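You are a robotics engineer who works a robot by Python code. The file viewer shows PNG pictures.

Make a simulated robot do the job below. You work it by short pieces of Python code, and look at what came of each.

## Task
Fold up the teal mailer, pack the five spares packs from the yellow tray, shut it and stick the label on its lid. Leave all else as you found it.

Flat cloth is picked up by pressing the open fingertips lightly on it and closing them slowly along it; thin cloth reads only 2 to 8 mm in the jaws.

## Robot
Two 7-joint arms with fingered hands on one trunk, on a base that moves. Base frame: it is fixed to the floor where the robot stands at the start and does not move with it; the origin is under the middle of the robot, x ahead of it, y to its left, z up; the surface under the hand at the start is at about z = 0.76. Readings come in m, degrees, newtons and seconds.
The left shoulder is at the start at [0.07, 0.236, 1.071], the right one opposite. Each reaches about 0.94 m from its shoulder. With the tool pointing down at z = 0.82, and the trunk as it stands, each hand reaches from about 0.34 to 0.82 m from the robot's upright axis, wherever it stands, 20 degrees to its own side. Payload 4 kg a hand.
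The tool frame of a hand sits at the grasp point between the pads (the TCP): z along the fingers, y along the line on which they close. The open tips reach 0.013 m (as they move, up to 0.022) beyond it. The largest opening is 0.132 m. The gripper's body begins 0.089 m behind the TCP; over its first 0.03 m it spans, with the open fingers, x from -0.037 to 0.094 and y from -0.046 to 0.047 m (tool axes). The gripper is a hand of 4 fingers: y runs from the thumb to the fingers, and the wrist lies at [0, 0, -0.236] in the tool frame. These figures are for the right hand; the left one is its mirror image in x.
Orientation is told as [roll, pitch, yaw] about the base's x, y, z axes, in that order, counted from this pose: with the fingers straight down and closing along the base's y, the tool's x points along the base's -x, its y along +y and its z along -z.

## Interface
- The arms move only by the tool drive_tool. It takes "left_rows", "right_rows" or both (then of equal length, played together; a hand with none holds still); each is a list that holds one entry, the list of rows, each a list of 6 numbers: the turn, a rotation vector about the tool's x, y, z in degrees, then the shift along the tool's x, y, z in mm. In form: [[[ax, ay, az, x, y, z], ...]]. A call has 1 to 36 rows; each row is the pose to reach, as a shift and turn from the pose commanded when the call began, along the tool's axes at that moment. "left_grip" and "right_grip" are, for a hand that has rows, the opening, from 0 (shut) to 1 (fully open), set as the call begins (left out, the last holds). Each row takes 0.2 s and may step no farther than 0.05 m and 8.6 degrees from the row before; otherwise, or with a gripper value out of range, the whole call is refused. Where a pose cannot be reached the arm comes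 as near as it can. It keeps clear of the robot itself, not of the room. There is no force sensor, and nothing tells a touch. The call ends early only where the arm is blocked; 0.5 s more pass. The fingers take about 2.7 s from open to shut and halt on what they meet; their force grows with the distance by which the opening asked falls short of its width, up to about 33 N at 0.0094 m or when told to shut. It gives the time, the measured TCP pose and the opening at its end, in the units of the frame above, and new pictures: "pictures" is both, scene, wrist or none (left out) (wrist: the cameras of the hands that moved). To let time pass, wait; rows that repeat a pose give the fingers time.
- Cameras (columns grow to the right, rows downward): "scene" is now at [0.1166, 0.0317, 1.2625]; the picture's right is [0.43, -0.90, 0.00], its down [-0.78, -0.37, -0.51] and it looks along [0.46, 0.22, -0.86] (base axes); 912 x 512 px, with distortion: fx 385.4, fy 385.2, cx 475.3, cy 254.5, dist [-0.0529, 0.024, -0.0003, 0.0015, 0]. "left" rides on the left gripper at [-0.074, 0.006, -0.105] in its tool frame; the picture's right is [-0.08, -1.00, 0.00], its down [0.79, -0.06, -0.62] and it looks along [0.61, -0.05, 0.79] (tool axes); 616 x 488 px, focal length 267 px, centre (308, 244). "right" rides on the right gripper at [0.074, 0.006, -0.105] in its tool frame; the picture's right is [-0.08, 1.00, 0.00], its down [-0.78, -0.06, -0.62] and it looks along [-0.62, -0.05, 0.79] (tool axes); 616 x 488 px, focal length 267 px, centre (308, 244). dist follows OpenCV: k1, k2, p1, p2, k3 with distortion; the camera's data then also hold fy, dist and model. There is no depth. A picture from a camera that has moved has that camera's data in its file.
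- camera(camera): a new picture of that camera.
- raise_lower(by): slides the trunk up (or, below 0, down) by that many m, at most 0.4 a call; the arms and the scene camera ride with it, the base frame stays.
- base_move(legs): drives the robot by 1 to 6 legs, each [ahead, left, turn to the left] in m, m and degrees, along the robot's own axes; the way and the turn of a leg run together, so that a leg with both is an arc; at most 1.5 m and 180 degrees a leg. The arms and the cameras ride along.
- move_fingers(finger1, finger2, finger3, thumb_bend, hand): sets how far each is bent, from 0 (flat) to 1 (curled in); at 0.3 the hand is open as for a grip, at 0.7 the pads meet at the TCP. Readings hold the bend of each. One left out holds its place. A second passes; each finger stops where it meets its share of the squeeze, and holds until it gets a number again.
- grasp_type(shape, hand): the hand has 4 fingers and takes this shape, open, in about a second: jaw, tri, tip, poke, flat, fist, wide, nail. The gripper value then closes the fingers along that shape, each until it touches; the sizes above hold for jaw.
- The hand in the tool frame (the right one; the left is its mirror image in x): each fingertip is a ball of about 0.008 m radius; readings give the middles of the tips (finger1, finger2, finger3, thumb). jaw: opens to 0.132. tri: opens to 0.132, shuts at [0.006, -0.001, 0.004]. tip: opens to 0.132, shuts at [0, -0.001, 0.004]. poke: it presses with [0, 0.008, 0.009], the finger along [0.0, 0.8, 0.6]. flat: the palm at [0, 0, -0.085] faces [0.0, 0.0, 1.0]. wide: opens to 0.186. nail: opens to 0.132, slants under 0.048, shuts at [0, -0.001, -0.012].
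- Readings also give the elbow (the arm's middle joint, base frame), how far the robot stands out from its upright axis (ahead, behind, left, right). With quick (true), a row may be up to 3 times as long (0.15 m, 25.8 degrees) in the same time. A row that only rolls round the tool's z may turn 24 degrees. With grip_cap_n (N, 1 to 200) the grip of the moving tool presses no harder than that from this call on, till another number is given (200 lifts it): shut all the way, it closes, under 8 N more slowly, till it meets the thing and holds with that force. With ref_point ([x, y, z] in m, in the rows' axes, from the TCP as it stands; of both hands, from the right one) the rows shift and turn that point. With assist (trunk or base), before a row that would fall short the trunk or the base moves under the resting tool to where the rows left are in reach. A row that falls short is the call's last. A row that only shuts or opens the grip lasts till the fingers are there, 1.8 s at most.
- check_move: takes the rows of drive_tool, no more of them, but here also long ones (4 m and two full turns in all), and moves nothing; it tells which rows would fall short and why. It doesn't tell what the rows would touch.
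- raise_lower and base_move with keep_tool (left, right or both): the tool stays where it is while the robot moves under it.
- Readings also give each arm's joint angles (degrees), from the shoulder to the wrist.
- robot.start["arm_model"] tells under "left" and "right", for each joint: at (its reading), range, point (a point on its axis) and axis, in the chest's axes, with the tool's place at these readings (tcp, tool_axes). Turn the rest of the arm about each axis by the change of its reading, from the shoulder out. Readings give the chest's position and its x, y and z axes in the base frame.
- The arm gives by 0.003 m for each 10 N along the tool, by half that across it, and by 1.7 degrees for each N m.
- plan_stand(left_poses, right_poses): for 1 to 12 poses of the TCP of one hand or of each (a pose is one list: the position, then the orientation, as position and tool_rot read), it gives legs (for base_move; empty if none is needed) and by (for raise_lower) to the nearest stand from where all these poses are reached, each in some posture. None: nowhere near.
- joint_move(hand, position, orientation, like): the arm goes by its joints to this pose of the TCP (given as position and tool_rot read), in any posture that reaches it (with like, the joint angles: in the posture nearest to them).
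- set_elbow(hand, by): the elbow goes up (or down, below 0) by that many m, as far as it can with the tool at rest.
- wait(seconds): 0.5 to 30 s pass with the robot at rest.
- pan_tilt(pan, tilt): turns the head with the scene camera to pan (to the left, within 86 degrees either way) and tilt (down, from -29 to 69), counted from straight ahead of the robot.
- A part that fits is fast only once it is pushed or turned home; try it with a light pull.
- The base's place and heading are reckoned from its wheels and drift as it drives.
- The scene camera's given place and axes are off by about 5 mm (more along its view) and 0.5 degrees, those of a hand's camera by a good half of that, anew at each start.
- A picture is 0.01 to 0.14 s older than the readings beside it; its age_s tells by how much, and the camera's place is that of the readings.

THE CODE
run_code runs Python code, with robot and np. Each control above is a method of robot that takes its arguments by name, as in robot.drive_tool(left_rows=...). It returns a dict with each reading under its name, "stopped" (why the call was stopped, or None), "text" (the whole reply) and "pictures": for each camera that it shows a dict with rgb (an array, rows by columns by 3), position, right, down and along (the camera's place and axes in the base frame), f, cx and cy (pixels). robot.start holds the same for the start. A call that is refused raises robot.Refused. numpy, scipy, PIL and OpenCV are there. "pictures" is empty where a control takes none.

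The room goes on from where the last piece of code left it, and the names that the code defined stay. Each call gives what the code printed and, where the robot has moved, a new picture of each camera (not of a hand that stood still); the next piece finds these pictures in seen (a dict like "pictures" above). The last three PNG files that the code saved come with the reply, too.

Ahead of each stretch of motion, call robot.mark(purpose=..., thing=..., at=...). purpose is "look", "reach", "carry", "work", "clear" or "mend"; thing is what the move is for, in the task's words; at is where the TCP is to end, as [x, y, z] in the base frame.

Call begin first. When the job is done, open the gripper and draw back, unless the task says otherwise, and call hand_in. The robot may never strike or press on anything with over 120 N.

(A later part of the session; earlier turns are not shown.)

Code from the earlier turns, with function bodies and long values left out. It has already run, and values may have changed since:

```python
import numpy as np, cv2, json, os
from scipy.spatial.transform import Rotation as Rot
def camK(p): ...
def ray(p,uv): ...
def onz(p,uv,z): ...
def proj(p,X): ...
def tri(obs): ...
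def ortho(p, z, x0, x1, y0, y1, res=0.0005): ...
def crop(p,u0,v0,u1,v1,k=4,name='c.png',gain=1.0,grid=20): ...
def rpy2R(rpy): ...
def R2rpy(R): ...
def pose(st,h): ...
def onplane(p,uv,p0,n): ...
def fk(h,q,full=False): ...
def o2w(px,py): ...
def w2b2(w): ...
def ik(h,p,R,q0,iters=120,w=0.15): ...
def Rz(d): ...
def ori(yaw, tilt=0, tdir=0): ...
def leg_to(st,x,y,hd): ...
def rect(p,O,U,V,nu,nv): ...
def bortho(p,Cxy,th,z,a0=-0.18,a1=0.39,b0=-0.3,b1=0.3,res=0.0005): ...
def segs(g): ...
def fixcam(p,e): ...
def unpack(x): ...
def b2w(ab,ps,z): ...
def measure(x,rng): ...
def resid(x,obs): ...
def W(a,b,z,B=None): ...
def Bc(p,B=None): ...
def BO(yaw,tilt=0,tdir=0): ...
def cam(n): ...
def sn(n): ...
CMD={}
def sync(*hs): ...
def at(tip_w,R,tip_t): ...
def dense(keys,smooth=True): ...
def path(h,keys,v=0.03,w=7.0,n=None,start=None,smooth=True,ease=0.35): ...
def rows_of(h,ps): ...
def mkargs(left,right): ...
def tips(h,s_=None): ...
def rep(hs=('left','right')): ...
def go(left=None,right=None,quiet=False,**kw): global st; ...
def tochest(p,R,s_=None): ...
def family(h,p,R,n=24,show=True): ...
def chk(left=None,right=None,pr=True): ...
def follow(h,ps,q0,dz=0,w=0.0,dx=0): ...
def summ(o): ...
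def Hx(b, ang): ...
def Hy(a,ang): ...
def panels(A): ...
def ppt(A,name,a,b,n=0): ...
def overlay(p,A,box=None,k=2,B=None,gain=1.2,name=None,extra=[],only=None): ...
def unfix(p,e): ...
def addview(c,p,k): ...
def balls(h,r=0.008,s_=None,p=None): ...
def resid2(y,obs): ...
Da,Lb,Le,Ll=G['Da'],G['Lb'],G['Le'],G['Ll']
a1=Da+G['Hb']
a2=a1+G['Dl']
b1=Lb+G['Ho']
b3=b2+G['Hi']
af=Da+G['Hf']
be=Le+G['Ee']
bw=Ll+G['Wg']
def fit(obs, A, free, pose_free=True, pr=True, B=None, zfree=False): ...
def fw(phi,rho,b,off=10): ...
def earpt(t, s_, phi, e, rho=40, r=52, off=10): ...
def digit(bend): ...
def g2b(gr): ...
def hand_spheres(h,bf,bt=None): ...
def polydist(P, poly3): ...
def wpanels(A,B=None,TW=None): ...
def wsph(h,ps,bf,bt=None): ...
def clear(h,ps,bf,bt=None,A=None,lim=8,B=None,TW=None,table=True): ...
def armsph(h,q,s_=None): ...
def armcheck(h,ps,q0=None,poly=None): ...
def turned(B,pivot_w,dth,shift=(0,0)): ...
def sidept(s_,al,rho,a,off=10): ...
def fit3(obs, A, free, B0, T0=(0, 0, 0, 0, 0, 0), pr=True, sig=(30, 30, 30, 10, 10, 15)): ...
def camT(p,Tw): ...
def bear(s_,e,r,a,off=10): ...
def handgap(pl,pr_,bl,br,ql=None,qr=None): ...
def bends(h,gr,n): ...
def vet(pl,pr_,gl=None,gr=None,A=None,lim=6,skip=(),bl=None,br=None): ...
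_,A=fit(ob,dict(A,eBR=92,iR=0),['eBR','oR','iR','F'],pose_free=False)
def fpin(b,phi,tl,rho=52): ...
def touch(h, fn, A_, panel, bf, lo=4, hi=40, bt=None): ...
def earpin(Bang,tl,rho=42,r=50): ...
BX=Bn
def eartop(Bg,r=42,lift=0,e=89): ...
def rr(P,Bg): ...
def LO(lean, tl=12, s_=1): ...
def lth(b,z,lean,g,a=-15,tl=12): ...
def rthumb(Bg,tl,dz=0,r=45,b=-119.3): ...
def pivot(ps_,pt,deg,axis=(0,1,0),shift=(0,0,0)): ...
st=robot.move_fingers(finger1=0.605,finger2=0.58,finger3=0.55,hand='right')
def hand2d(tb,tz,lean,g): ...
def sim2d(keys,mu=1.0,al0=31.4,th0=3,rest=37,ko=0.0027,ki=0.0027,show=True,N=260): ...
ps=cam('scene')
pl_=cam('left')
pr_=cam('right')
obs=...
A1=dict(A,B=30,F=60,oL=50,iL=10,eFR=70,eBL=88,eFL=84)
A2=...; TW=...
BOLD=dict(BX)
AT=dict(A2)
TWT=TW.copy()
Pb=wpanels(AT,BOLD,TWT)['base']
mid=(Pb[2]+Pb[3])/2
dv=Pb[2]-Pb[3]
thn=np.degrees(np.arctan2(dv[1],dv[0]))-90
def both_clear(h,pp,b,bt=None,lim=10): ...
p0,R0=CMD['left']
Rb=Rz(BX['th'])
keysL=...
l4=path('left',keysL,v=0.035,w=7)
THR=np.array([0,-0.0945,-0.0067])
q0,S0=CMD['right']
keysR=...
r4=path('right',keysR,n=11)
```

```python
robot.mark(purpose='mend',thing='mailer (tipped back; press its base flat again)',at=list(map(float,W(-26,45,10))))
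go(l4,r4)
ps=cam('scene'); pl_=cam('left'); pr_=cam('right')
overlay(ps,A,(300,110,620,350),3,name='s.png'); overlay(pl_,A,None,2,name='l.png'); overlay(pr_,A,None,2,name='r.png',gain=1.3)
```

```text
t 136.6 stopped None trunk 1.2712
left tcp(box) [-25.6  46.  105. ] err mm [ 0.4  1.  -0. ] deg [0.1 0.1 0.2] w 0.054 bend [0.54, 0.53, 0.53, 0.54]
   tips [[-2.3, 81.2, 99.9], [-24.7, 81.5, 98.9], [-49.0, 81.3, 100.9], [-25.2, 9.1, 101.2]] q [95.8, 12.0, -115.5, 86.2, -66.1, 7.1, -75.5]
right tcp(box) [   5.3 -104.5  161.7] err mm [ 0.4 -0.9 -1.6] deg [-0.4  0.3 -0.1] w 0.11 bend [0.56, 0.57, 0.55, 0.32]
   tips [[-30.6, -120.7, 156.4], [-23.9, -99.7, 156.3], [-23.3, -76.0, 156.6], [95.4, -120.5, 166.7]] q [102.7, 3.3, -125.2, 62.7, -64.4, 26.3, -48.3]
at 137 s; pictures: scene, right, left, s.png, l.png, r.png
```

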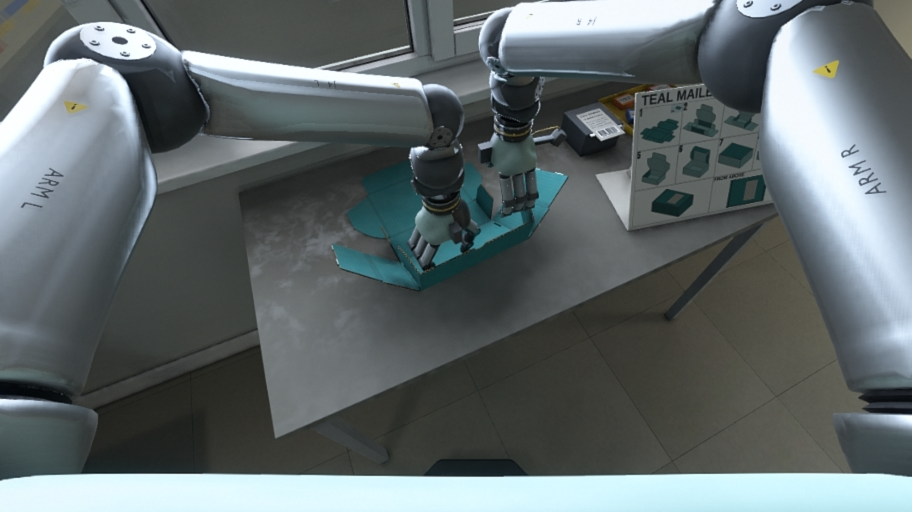

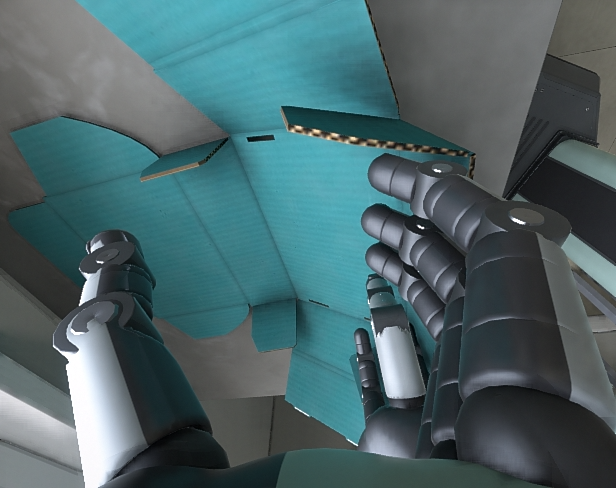

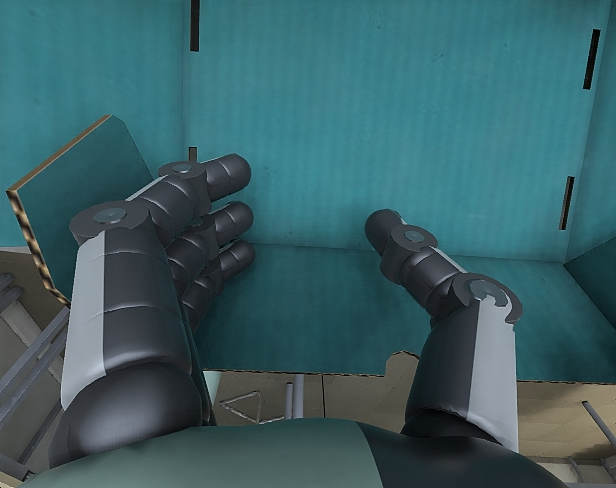

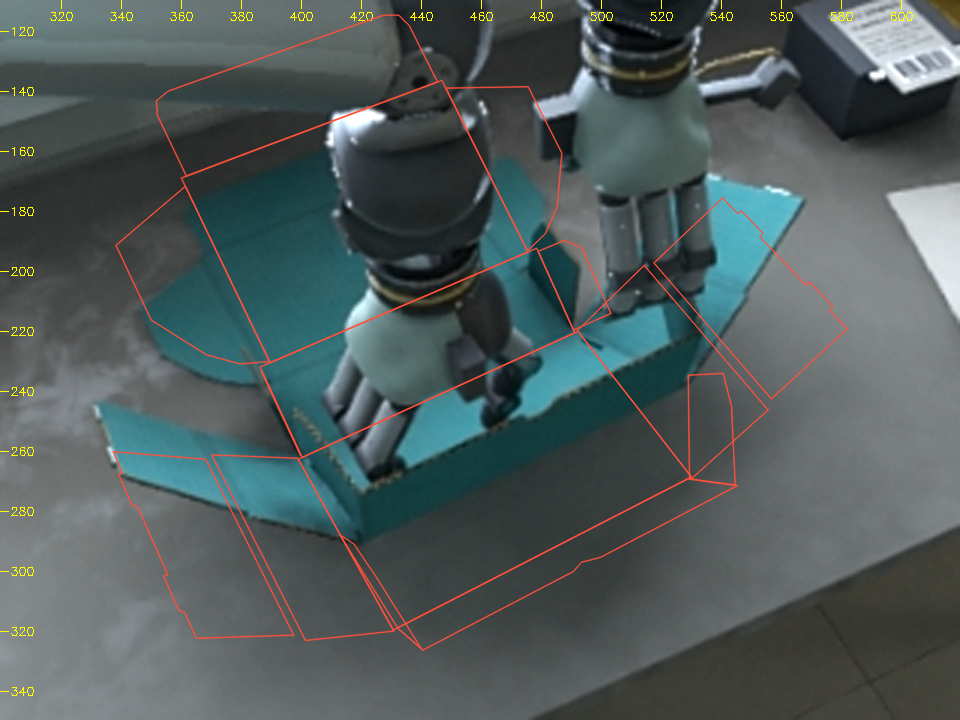

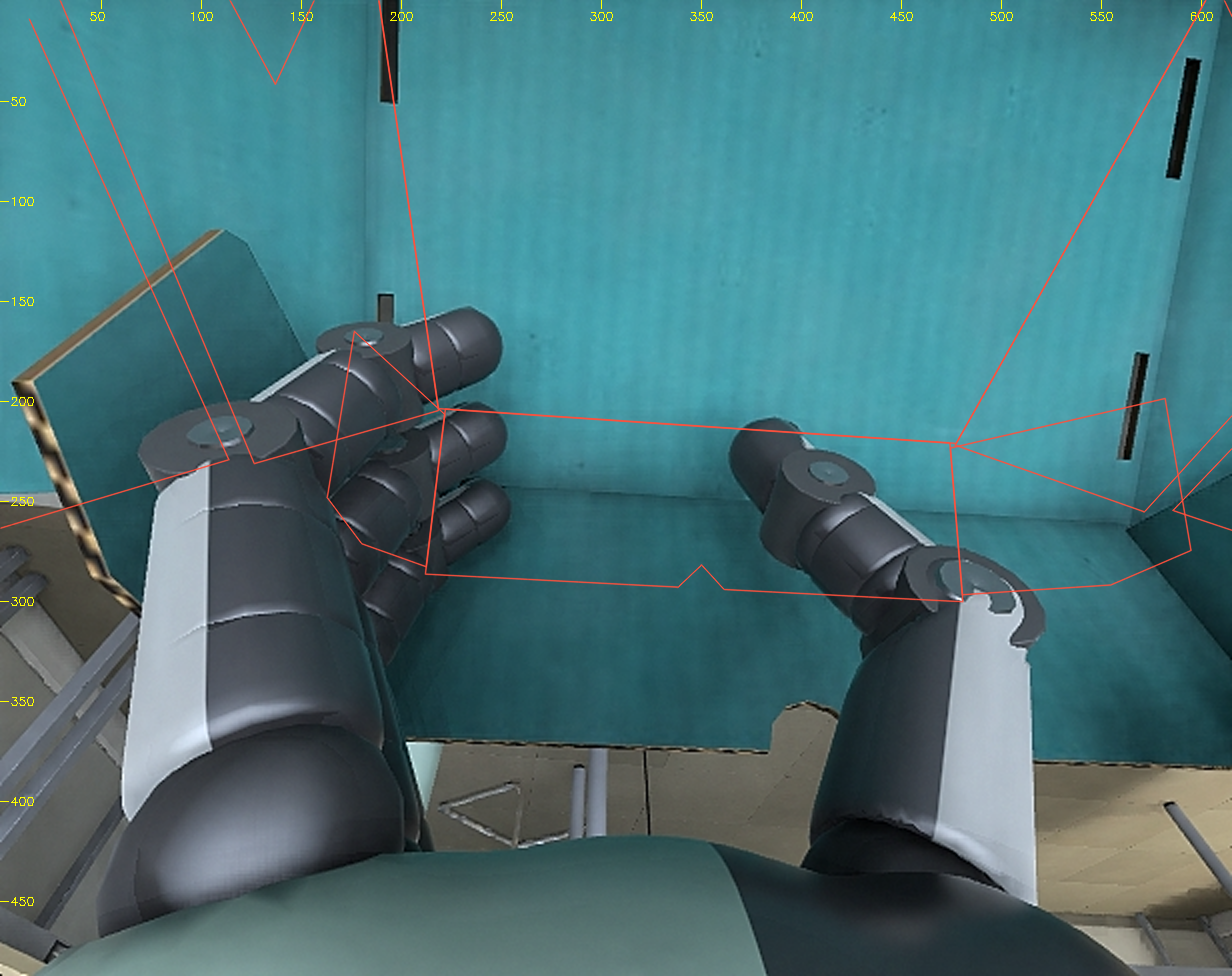

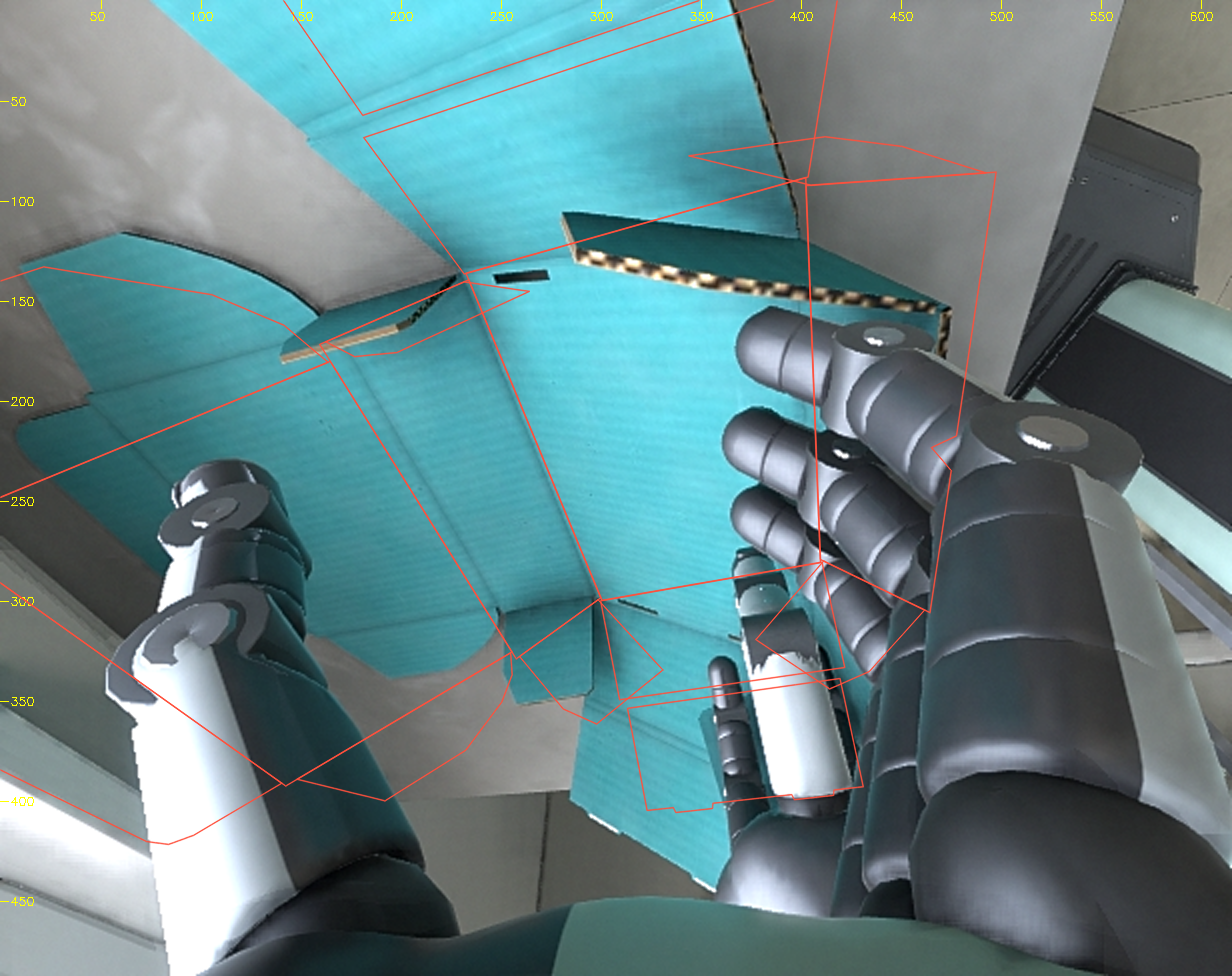

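```python
obs=[(ps,'base',(-Da,Lb),(420,290)),(ps,'F',(-af,Le),(422,273)),(ps,'base',(Da,Lb),(400,261)),(pl_,'base',(-Da,-Lb),(563,263)),(pl_,'base',(-24.7,-113.8),(570,176)),(pl_,'base',(-57,-113.8),(562,229)),(pl_,'base',(24.7,-113.8),(586,89)),(pl_,'base',(57,-113.8),(595,30)),
(pl_,'base',(24.7,113.8),(194,51)),(pl_,'base',(-24.7,113.8),(192,147)),(pr_,'base',(Da,-Lb),(229,137)),(pr_,'base',(Da,Lb),(297,299)),(pr_,'lid',(a1,-Ll),(160,158)),(pr_,'lid',(a2,-Ll),(45,197)),(pr_,'B',(a1,Le),(251,306)),(pr_,'F',(-af,-Le),(472,154)),(pr_,'eBR',(Da+55,-be),(140,179)),(pr_,'eFR',(-Da-55,-be),(288,127)),(ps,'wL',(a1+124,bw),(348,212))]
TW,A2,v=fit3(obs,A,['F','B','lid','eBR','eFR'],BX,T0=(12,0,42,0,33,0),sig=(100,100,100,50,50,50))
def tiltT(t):
    o=W(Da,0,0); Rm=Rot.from_rotvec(Rz(BX['th'])@np.array([0,1.,0])*np.radians(t)).as_matrix(); T=np.eye(4); T[:3,:3]=Rm; T[:3,3]=o-Rm@o; return T
print(np.round([Bc(q) for q in wpanels(A2,None,TW)['base']],1))
t0=v[4]; print(clear('left',pose(st,'left'),0.535,A=A2,TW=TW,lim=15))
```

```text
pose [12.6 -2.7 42.5  0.2 31.   0. ] {'F': 51.2, 'B': 33.8, 'lid': -5.7, 'eBR': 86.4, 'eFR': 68.7} res [ 1.4 -0.8 -1.4 -1.3 -0.6 -0.2  0.2 -1.6 -0.1 -1.1 -1.7 -1.8 -0.4  0.8  1.5  0.5  0.3  0.8  1.2 -1.5  0.4 -3.1  1.7  0.8  5.6  7.3 -0.2 -0.5  0.1  2.4  2.5
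  0.7 -0.8  0.4 -0.9 -0.  -0.5 -0.1]
[[ -55.4 -122.8   81.8]
 [ -55.1  117.2   82.6]
 [  79.7  117.3    1.6]
 [  79.3 -122.7    0.8]]
{'base': ('f3.2', 9.7), 'F': ('f3.2', 0.1), 'eFL': ('f3.0', 9.1)}
at 137 s; pictures: none, as the robot has not moved
```

```python
BX['c']=W(0.8,-2.7,0)[:2]; A.update(F=51,B=34,lid=-3,eBR=86.4,eFR=68.5)
def lbase(t,dz=0,rho=130):
    f=np.radians(t); P=np.array([Da-rho*np.cos(f)+8*np.sin(f),45,rho*np.sin(f)+8*np.cos(f)])
    return (W(P[0]+23.4,P[1],P[2]+5+dz),LO(0,0))
ts=[31,24,16,8,0]
keysL=[(W(-9,46,92),LO(0,0))]+[lbase(t) for t in ts]+[lbase(0,-5)]
l5=path('left',keysL,v=0.014,w=7)
keysR=[at(W(106,-120.5,150),BO(80,0,0),THR),at(W(112,-120.5,108),BO(80,0,0),THR)]
r5=[CMD['right']]*2+path('right',keysR,n=len(l5)-2)
for pl1,pr1 in zip(l5,r5):
    z=Bc(pl1[0])[2]; t=np.clip(np.degrees(np.arcsin(np.clip((z-13)/130,0,1))),0,31)
    print(np.round(Bc(pl1[0])),round(t),clear('left',pl1,0.535,A=A,TW=tiltT(t),lim=8),clear('right',pr1,0.56,0.11,A=A,TW=tiltT(t),lim=12))
t=vet(l5,r5,br=0.4)
if 'every row is in reach' in t:
    go(l5,r5)
    st=robot.move_fingers(finger1=0.2,finger2=0.2,finger3=0.2,thumb_bend=0.07,hand='right'); rep(['right'])
    ps=cam('scene'); pl_=cam('left'); pr_=cam('right')
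    overlay(ps,A,(300,110,620,350),3,name='s.png'); overlay(pl_,A,None,2,name='l.png'); overlay(pr_,A,None,2,name='r.png',gain=1.3)
```

```text
[-19.  47. 102.] 31 {} {'eFR': ('f1.2', 5.3)}
[-11.  46.  95.] 31 {} {'eFR': ('f1.2', 5.3)}
[-6. 45. 85.] 31 {'base': ('f3.2', 4.8)} {'eFR': ('f1.2', 3.8)}
[-8. 45. 73.] 27 {'base': ('f3.2', 1.8)} {'eFR': ('f1.2', 6.8)}
[-15.  45.  62.] 22 {'base': ('f3.2', 0.8)} {}
[-20.  45.  50.] 17 {'base': ('f3.2', 0.5)} {}
[-24.  45.  38.] 11 {'base': ('f3.2', 0.2)} {}
[-26.  45.  26.] 6 {'base': ('f3.2', 0.1)} {}
[-28.  45.  16.] 1 {'base': ('th.2', -0.4), 'table': ('th.2', 4.3)} {}
[-28.  45.   8.] 0 {'base': ('th.2', -6.0), 'table': ('th.2', -4.0)} {}
left err 0.000 margins [ 75.  30.  27.  60.  18. 107.  92.] end [  86.    7. -120.   76.  -59.    3.  -80.] arm-obstacle mm 409
   left 8 {'table': ('th.2', 4.3)}
   left 9 {'table': ('th.2', -4.0)}
right err 0.000 margins [ 67.  22.  18.  50.  20.  87. 121.] end [  95.   -1. -129.   52.  -60.   27.  -51.] arm-obstacle mm 278
hand gap (34, 'arm', 'aux', 2)
CHECK 10 10 every row is in reach
t 139.2 stopped None trunk 1.2698
left tcp(box) [-27.   42.4  14.6] err mm [ 1.  -2.6  6.6] deg [-0.1 -0.2  0.2] w 0.0546 bend [0.53, 0.53, 0.54, 0.54]
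   tips [[-3.7, 77.6, 9.5], [-26.8, 78.6, 9.0], [-50.4, 77.7, 10.3], [-26.8, 5.9, 11.1]] q [87.4, 7.5, -121.7, 76.6, -58.2, 4.3, -78.7]
right tcp(box) [  18.9 -104.4   99.6] err mm [-0.  -0.4 -1.7] deg [-0.4  0.3 -0.1] w 0.11 bend [0.56, 0.57, 0.55, 0.32]
   tips [[-17.0, -120.7, 94.3], [-10.3, -99.7, 94.2], [-9.6, -75.9, 94.5], [109.0, -120.4, 104.6]] q [93.7, -1.8, -127.2, 49.5, -62.6, 25.9, -53.3]
t 141.3 stopped None trunk 1.2697
right tcp(box) [  20.2 -105.    99.7] err mm [ 1.2 -0.9 -1.6] deg [-0.4  0.2 -0.1] w 0.1628 bend [0.2, 0.2, 0.2, 0.08]
   tips [[-67.5, -112.2, 100.1], [-64.0, -90.7, 100.8], [-59.9, -67.1, 101.0], [110.6, -121.7, 105.6]] q [93.7, -2.0, -127.3, 49.1, -62.6, 26.1, -53.4]
at 141 s; pictures: scene, right, left, s.png, l.png, r.png
```

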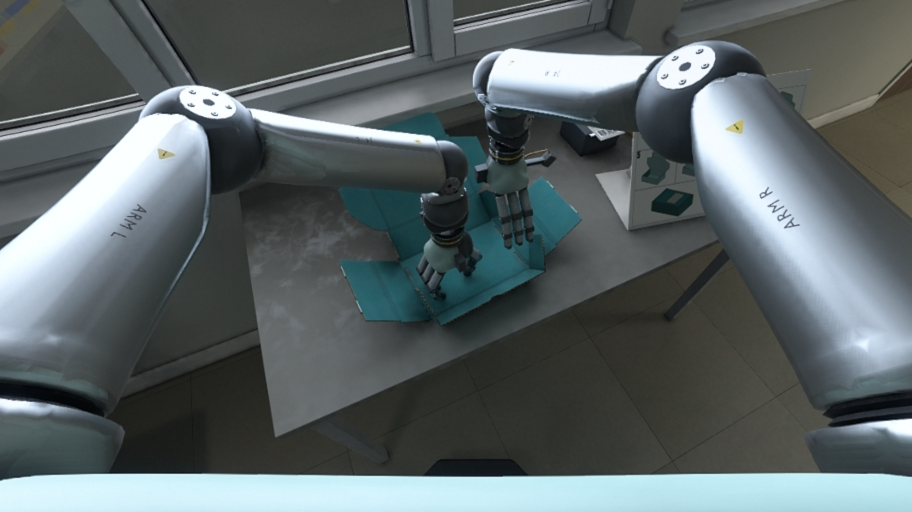

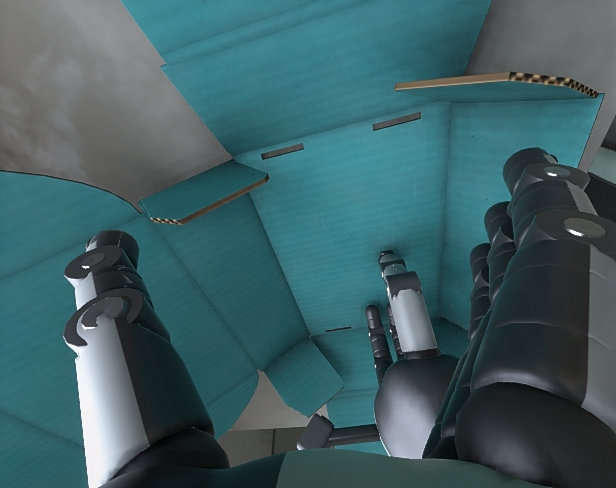

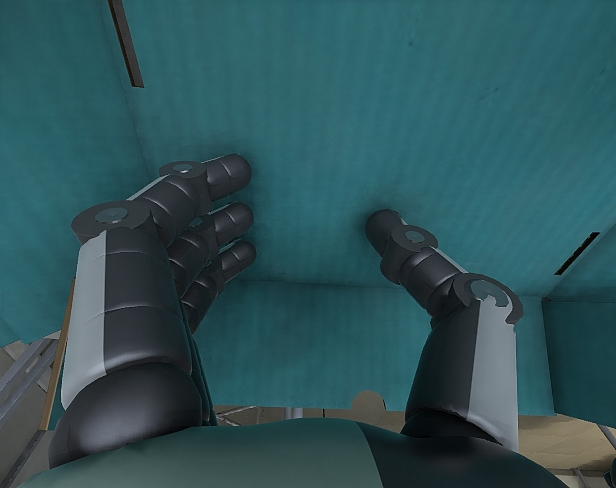

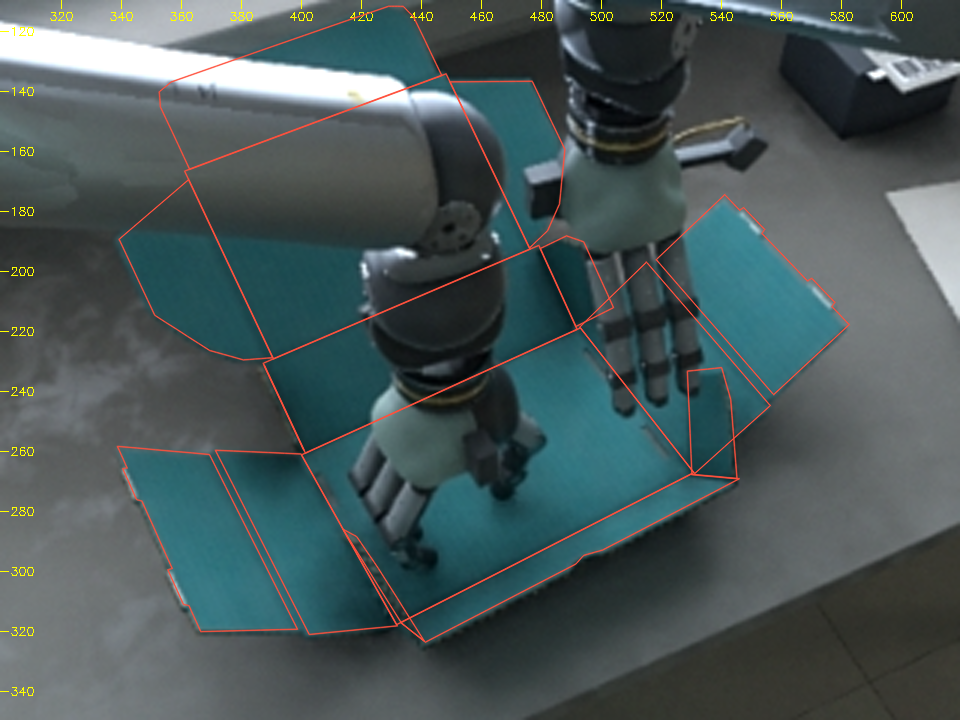

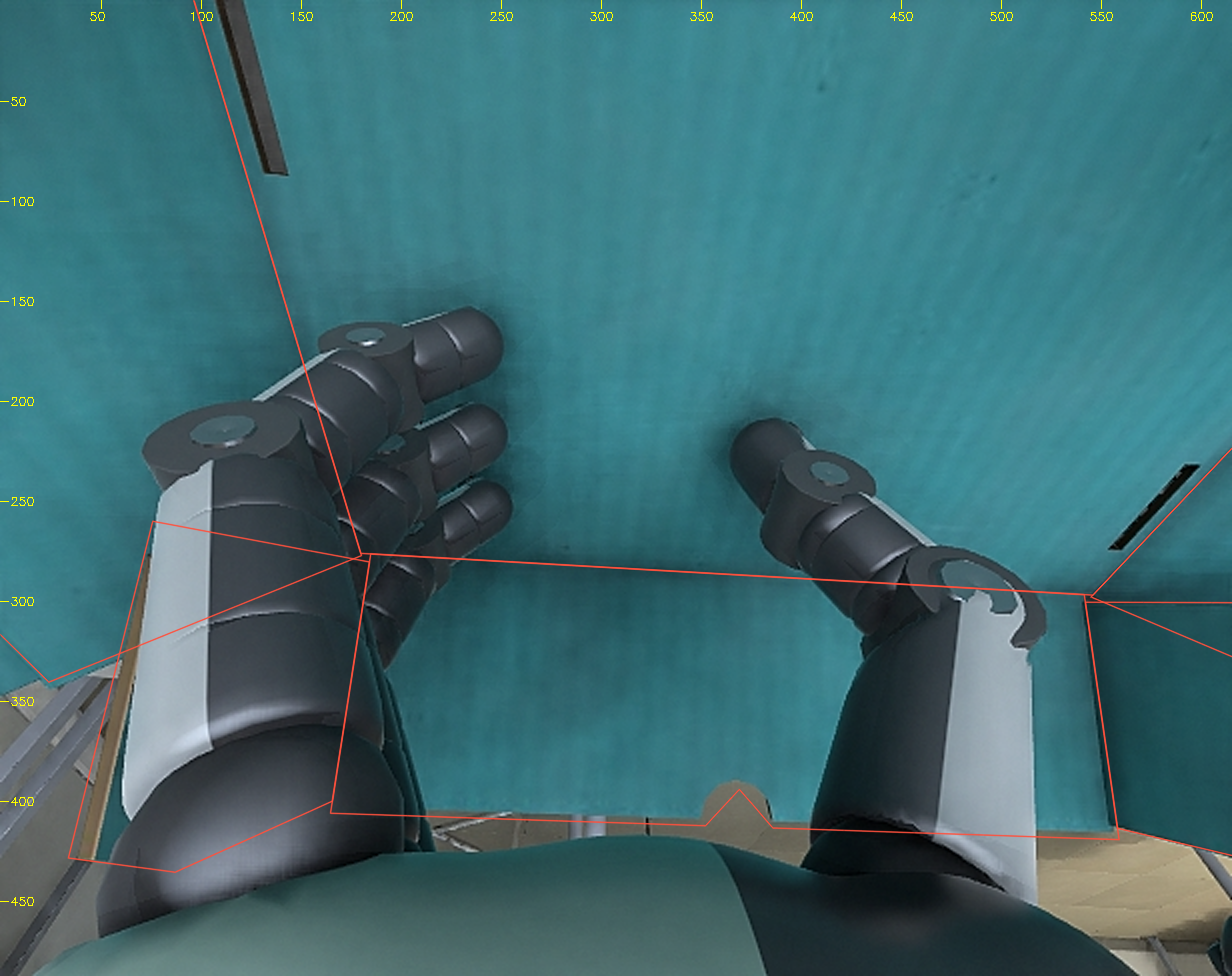

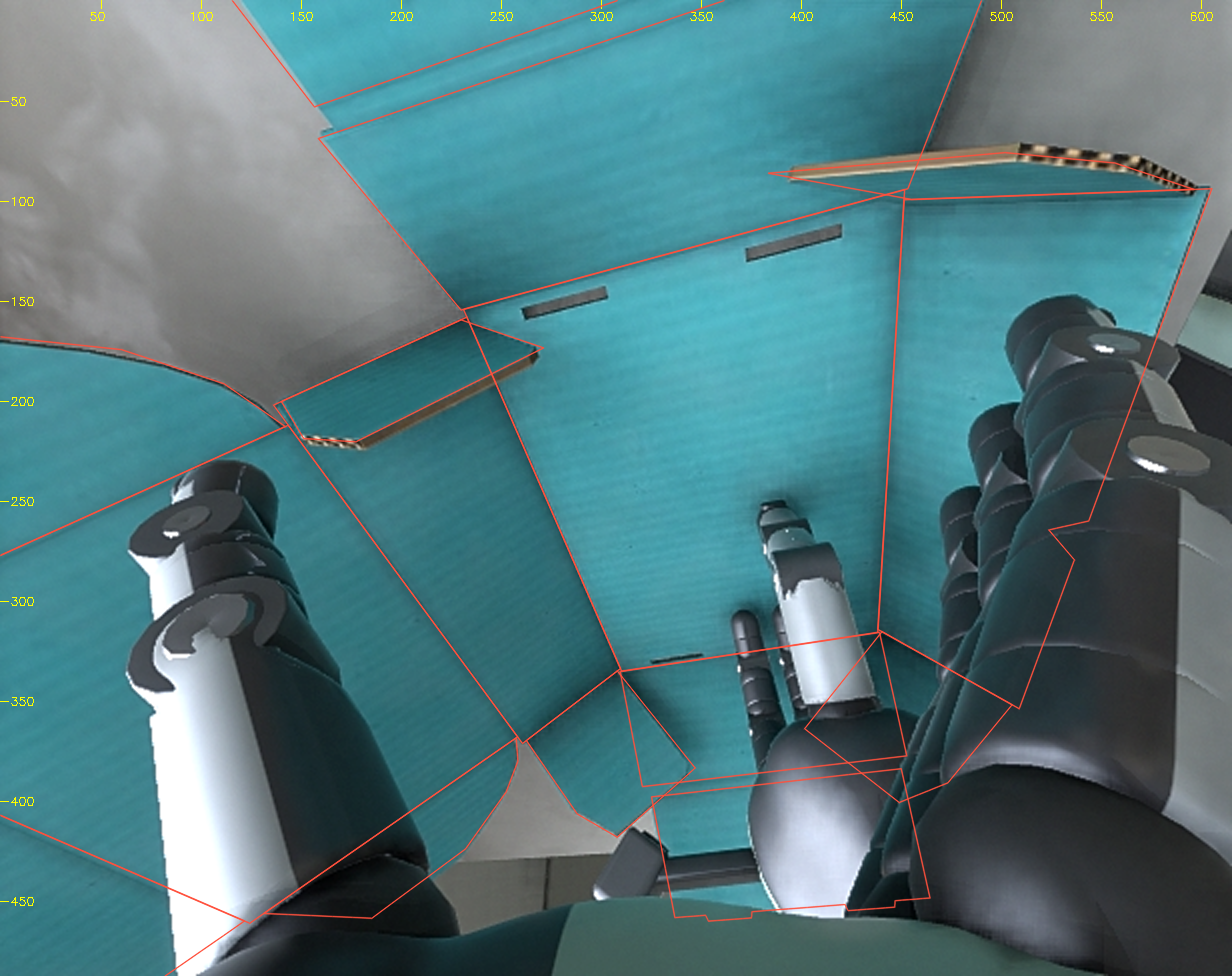

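```python
THR=CMD['right'][1].T@(tips('right')[3]-CMD['right'][0]); print(THR)
def rthumb(Bg,tl,dz=0,r=45,b=-119.2,rho=73.6):
    f=np.radians(Bg); P=np.array([Da,b,0])+rho*np.array([np.cos(f),0,np.sin(f)])+r*np.array([-np.sin(f),0,np.cos(f)])
    return at(W(*(P+[0,0,dz])),BO(80,tl,0),THR)
keys=[rthumb(34,-1,r=51,rho=82,b=-119.5),rthumb(36,-1,r=50,b=-119.5)]+[rthumb(Bg,-1,dz,r=r) for Bg,r,dz in ((46,49,0),(56,48,-0.3),(66,47,-0.6),(76,46,-1),(86,45,-2))]+[rthumb(92,0,-4,r=44,b=-118.7),rthumb(92,1,-9,r=44,b=-118.5)]
r6=path('right',keys,v=0.010,w=5)
for p in r6: print(np.round(Bc(p[0]+p[1]@THR),1),np.round(Bc(p[0]+p[1]@[0,0.0846,0]),1),clear('right',p,0.2,0.11,A=dict(A,eBR=0,B=0),lim=6))
print(clear('left',pose(st,'left'),0.535,A=dict(A,B=92.3,F=90,lid=0),lim=15))
t=vet(None,r6,br=0.2)
```

```text
[ 0.0015 -0.0934 -0.0043]
[ 114.4 -121.   101. ] [-60.7 -88.7  97.3] {}
[ 117.4 -120.    94.5] [-57.7 -87.7  91.8] {}
[ 117.2 -119.5   86.7] [-57.9 -87.2  85.4] {}
[ 109.6 -119.5   83.8] [-65.5 -87.2  82.5] {}
[ 101.2 -119.3   85.4] [-73.9 -87.   84.1] {}
[  92.4 -119.2   87.1] [-82.7 -86.8  85.8] {}
[  83.1 -119.2   87.5] [-91.9 -86.9  86.2] {}
[  73.7 -119.2   87.1] [-101.4  -86.9   85.8] {}
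[  64.6 -119.2   85.6] [-110.5  -86.9   84.3] {}
[  55.8 -119.2   83.1] [-119.3  -86.9   81.8] {}
[  47.8 -119.2   79.8] [-127.3  -86.9   78.5] {}
[  40.8 -119.3   76. ] [-134.3  -86.9   74.7] {}
[  34.9 -118.9   72. ] [-140.2  -86.6   69.3] {}
[  32.1 -118.7   67.3] [-143.   -86.4   62.4] {'F': ('f3.2', 5.6)}
[  32.1 -118.5   63. ] [-142.9  -86.2   55.6] {'F': ('f3.2', 2.6)}
{'base': ('th.2', 0.7), 'lid': ('cam', 4.8), 'table': ('th.2', 2.7)}
right err 0.000 margins [ 76.  17.  16.  39.  22.  84. 116.] end [  93.   13. -123.   76.  -59.   10.  -45.] arm-obstacle mm 276
hand gap (30, 'j6', 'aux', 9)
CHECK 0 15 every row is in reach
at 141 s; pictures: scene
```

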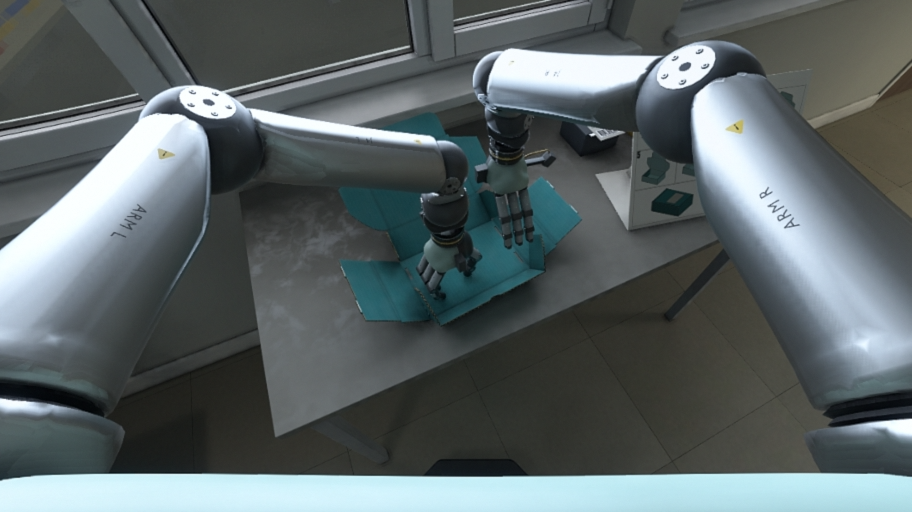

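```python
robot.mark(purpose='mend',thing='mailer back wall (raise it again by its right ear)',at=list(map(float,r6[-1][0])))
go(None,r6)
A.update(B=91.5,eBL=89,eBR=88,lid=-2)
ps=cam('scene'); pl_=cam('left'); pr_=cam('right')
overlay(ps,A,(300,110,620,350),3,name='s.png'); overlay(pr_,A,None,2,name='r.png',gain=1.5)
```

```text
t 144.8 stopped None trunk 1.2694
right tcp(box) [ -59.7 -101.1   59.7] err mm [-0.2 -0.3  2.6] deg [-0.3 -1.  -0.2] w 0.1667 bend [0.2, 0.2, 0.2, 0.0]
   tips [[-147.3, -108.2, 56.8], [-143.9, -86.7, 57.6], [-139.8, -63.1, 58.0], [33.3, -118.1, 73.5]] q [93.0, 13.9, -122.2, 77.2, -58.2, 8.0, -44.4]
at 145 s; pictures: scene, right, s.png, r.png
```

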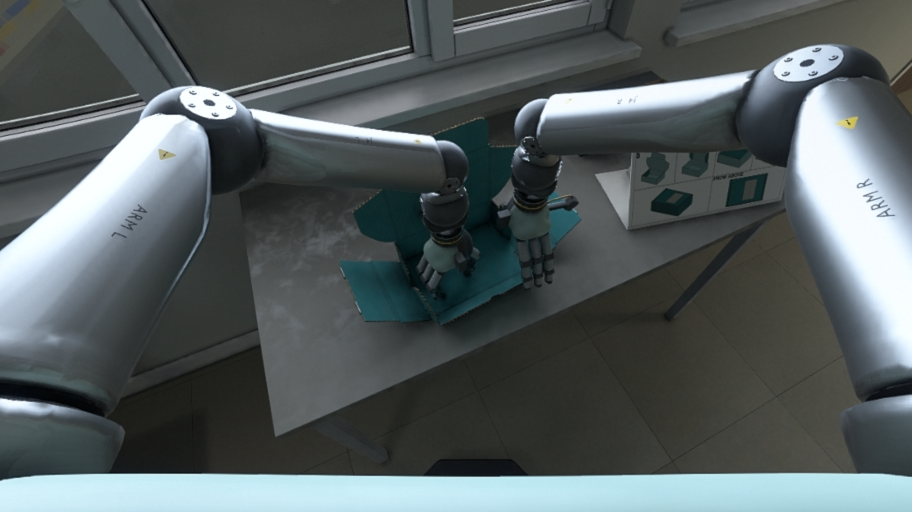

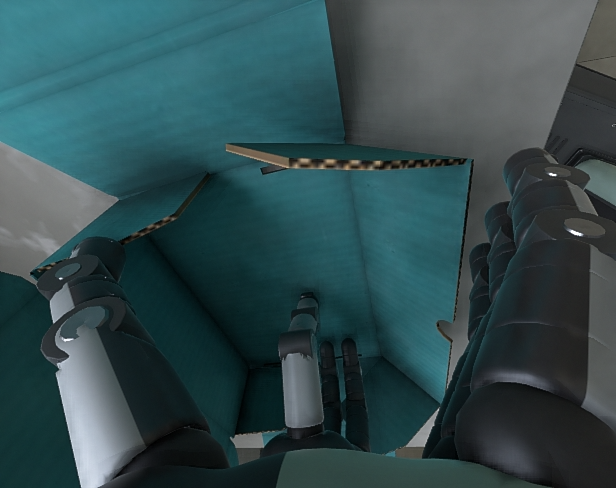

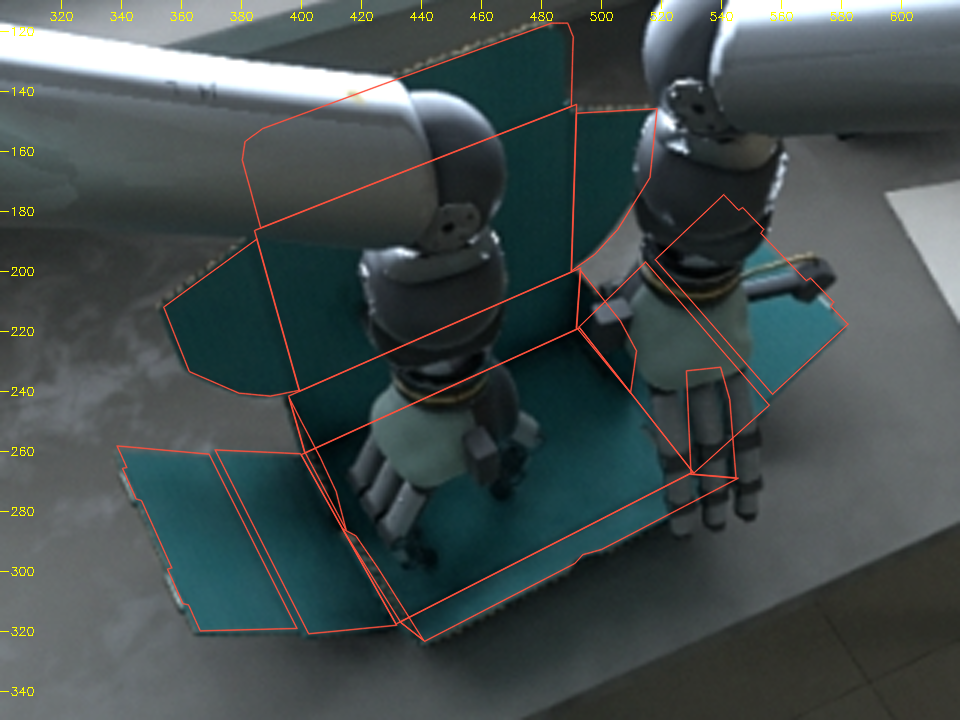

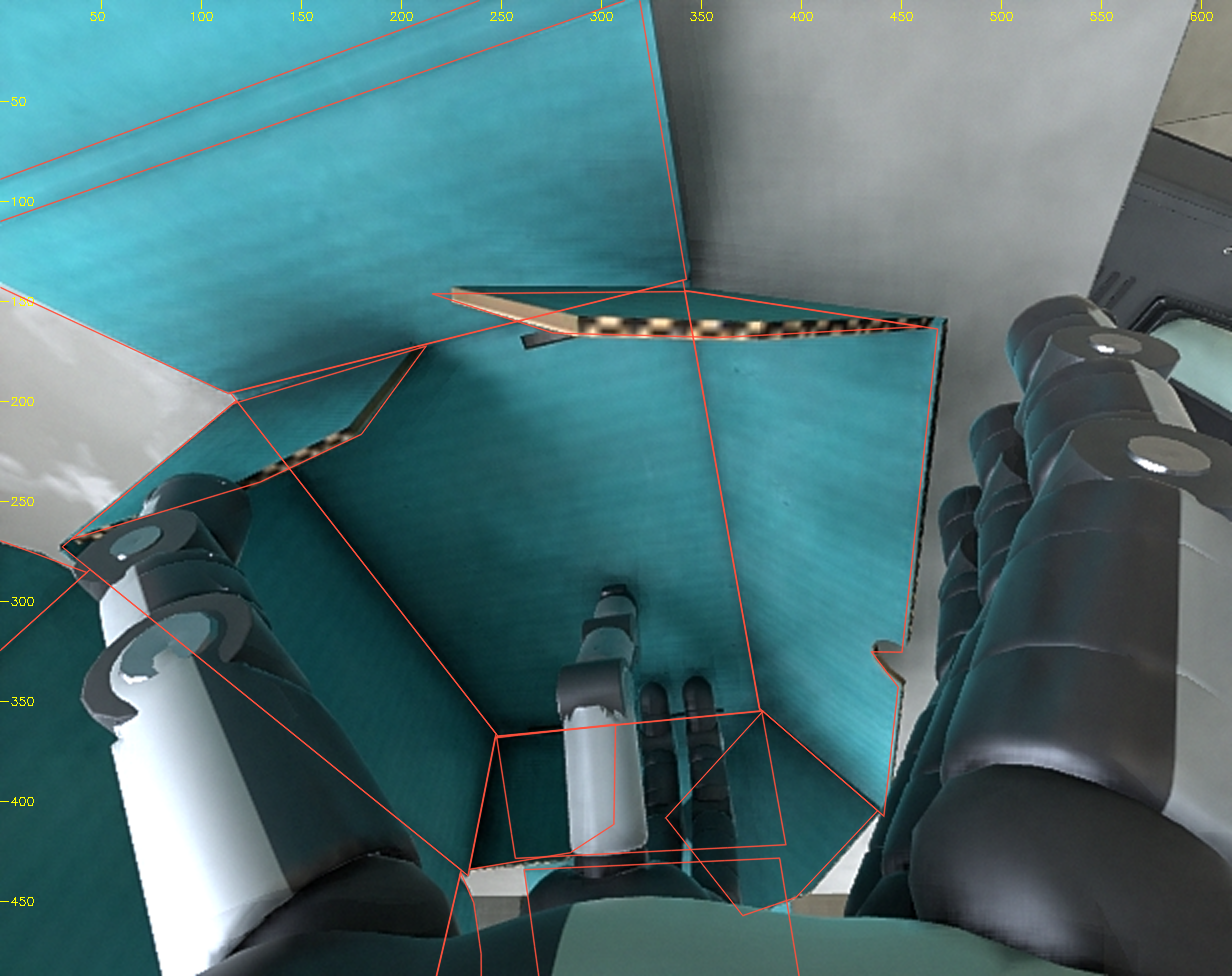

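```python
robot.mark(purpose='mend',thing='mailer front wall (raise it again)',at=list(map(float,pose(st,'right')[0])))
st=robot.move_fingers(finger1=0.42,finger2=0.39,finger3=0.36,hand='right'); rep(['right'])
thc=CMD['right'][0]+CMD['right'][1]@THR
k=pivot(CMD['right'],thc,4.0,shift=(0,0,-3.5))
go(None,path('right',[k],n=4))
pr_=cam('right'); A['F']=68; overlay(pr_,A,None,2,name='r.png',gain=1.5)
print(st['right_fingertips'])
```

```text
t 145.9 stopped None trunk 1.2693
right tcp(box) [ -60.1 -101.2   59.9] err mm [-0.5 -0.3  2.8] deg [-0.3 -1.1 -0.2] w 0.1459 bend [0.36, 0.34, 0.35, 0.0]
   tips [[-125.7, -113.3, 52.0], [-126.6, -89.1, 52.9], [-121.3, -66.9, 51.1], [33.0, -118.2, 73.9]] q [93.1, 14.1, -122.2, 77.4, -58.1, 7.9, -44.4]
t 147.4 stopped None trunk 1.2701
right tcp(box) [ -59.2 -102.4   63.6] err mm [ 0.6 -1.5  3.6] deg [-0.3 -2.3  0. ] w 0.1371 bend [0.41, 0.39, 0.33, 0.32]
   tips [[-117.4, -114.9, 59.3], [-117.2, -91.9, 60.1], [-122.9, -67.4, 62.0], [33.4, -118.3, 72.6]] q [93.2, 11.3, -122.7, 73.1, -60.8, 11.9, -45.9]
[[0.0224, 0.0551, 0.005], [-0.0003, 0.0589, 0.0041], [-0.0234, 0.0688, 0.0022], [-0.0003, -0.0938, -0.01]]
at 148 s; pictures: scene, right, r.png
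```

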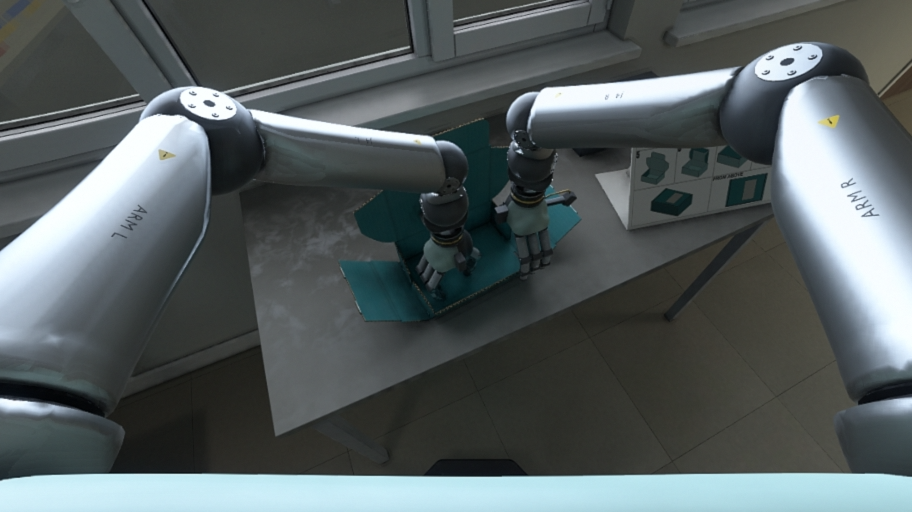

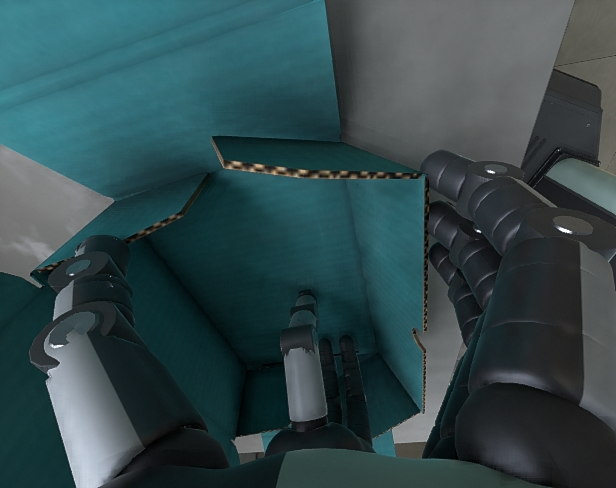

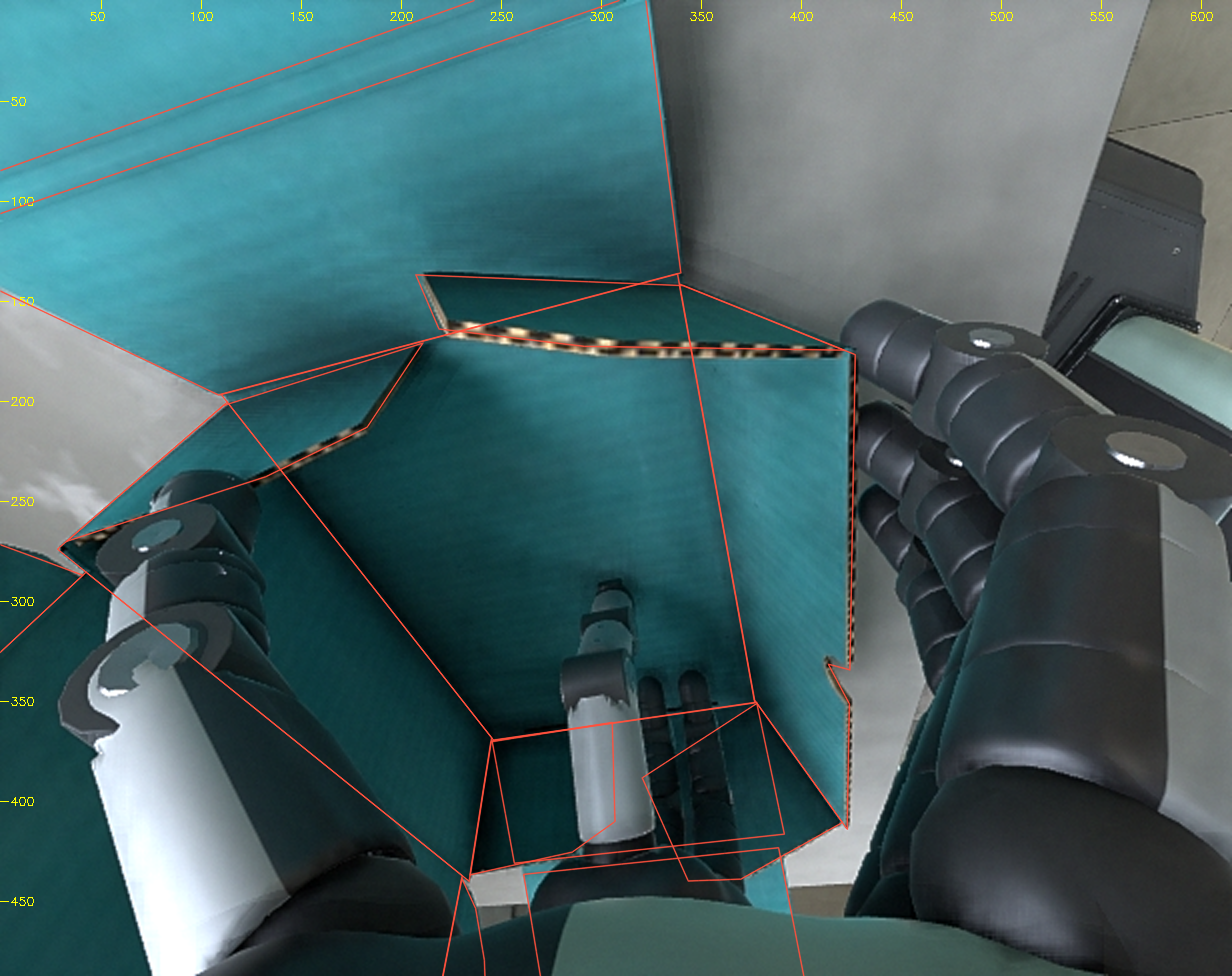

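```python
st=robot.move_fingers(finger1=0.58,finger2=0.595,finger3=0.57,hand='right'); rep()
ps=cam('scene'); pl_=cam('left'); pr_=cam('right'); A.update(F=88,eFR=80,eFL=88)
overlay(ps,A,(300,110,620,350),3,name='s.png'); overlay(pr_,A,None,2,name='r.png',gain=1.5); overlay(pl_,A,None,2,name='l.png',gain=1.5)
print(st['right_fingertips'])
```

```text
t 149.0 stopped None trunk 1.2701
left tcp(box) [-25.7  43.9  14.3] err mm [ 2.3 -1.1  6.3] deg [ 0.4 -0.1  0.3] w 0.054 bend [0.54, 0.54, 0.54, 0.53]
   tips [[-2.4, 79.2, 9.5], [-25.0, 78.1, 9.8], [-48.9, 78.0, 9.9], [-25.6, 6.7, 10.7]] q [87.3, 6.9, -121.9, 75.5, -58.6, 5.0, -79.0]
right tcp(box) [ -60.  -102.3   65.1] err mm [-0.2 -1.4  5.1] deg [-0.5 -2.  -0.1] w 0.111 bend [0.58, 0.53, 0.55, 0.34]
   tips [[-90.4, -120.6, 60.8], [-95.0, -95.7, 59.6], [-89.1, -74.0, 61.1], [34.1, -118.8, 74.0]] q [93.1, 11.2, -122.8, 73.1, -61.0, 12.0, -45.9]
[[0.0233, 0.0267, 0.005], [-0.0004, 0.0356, 0.0061], [-0.0228, 0.0336, 0.0043], [-0.0001, -0.0953, -0.0104]]
at 149 s; pictures: scene, right, s.png, r.png, l.png
```

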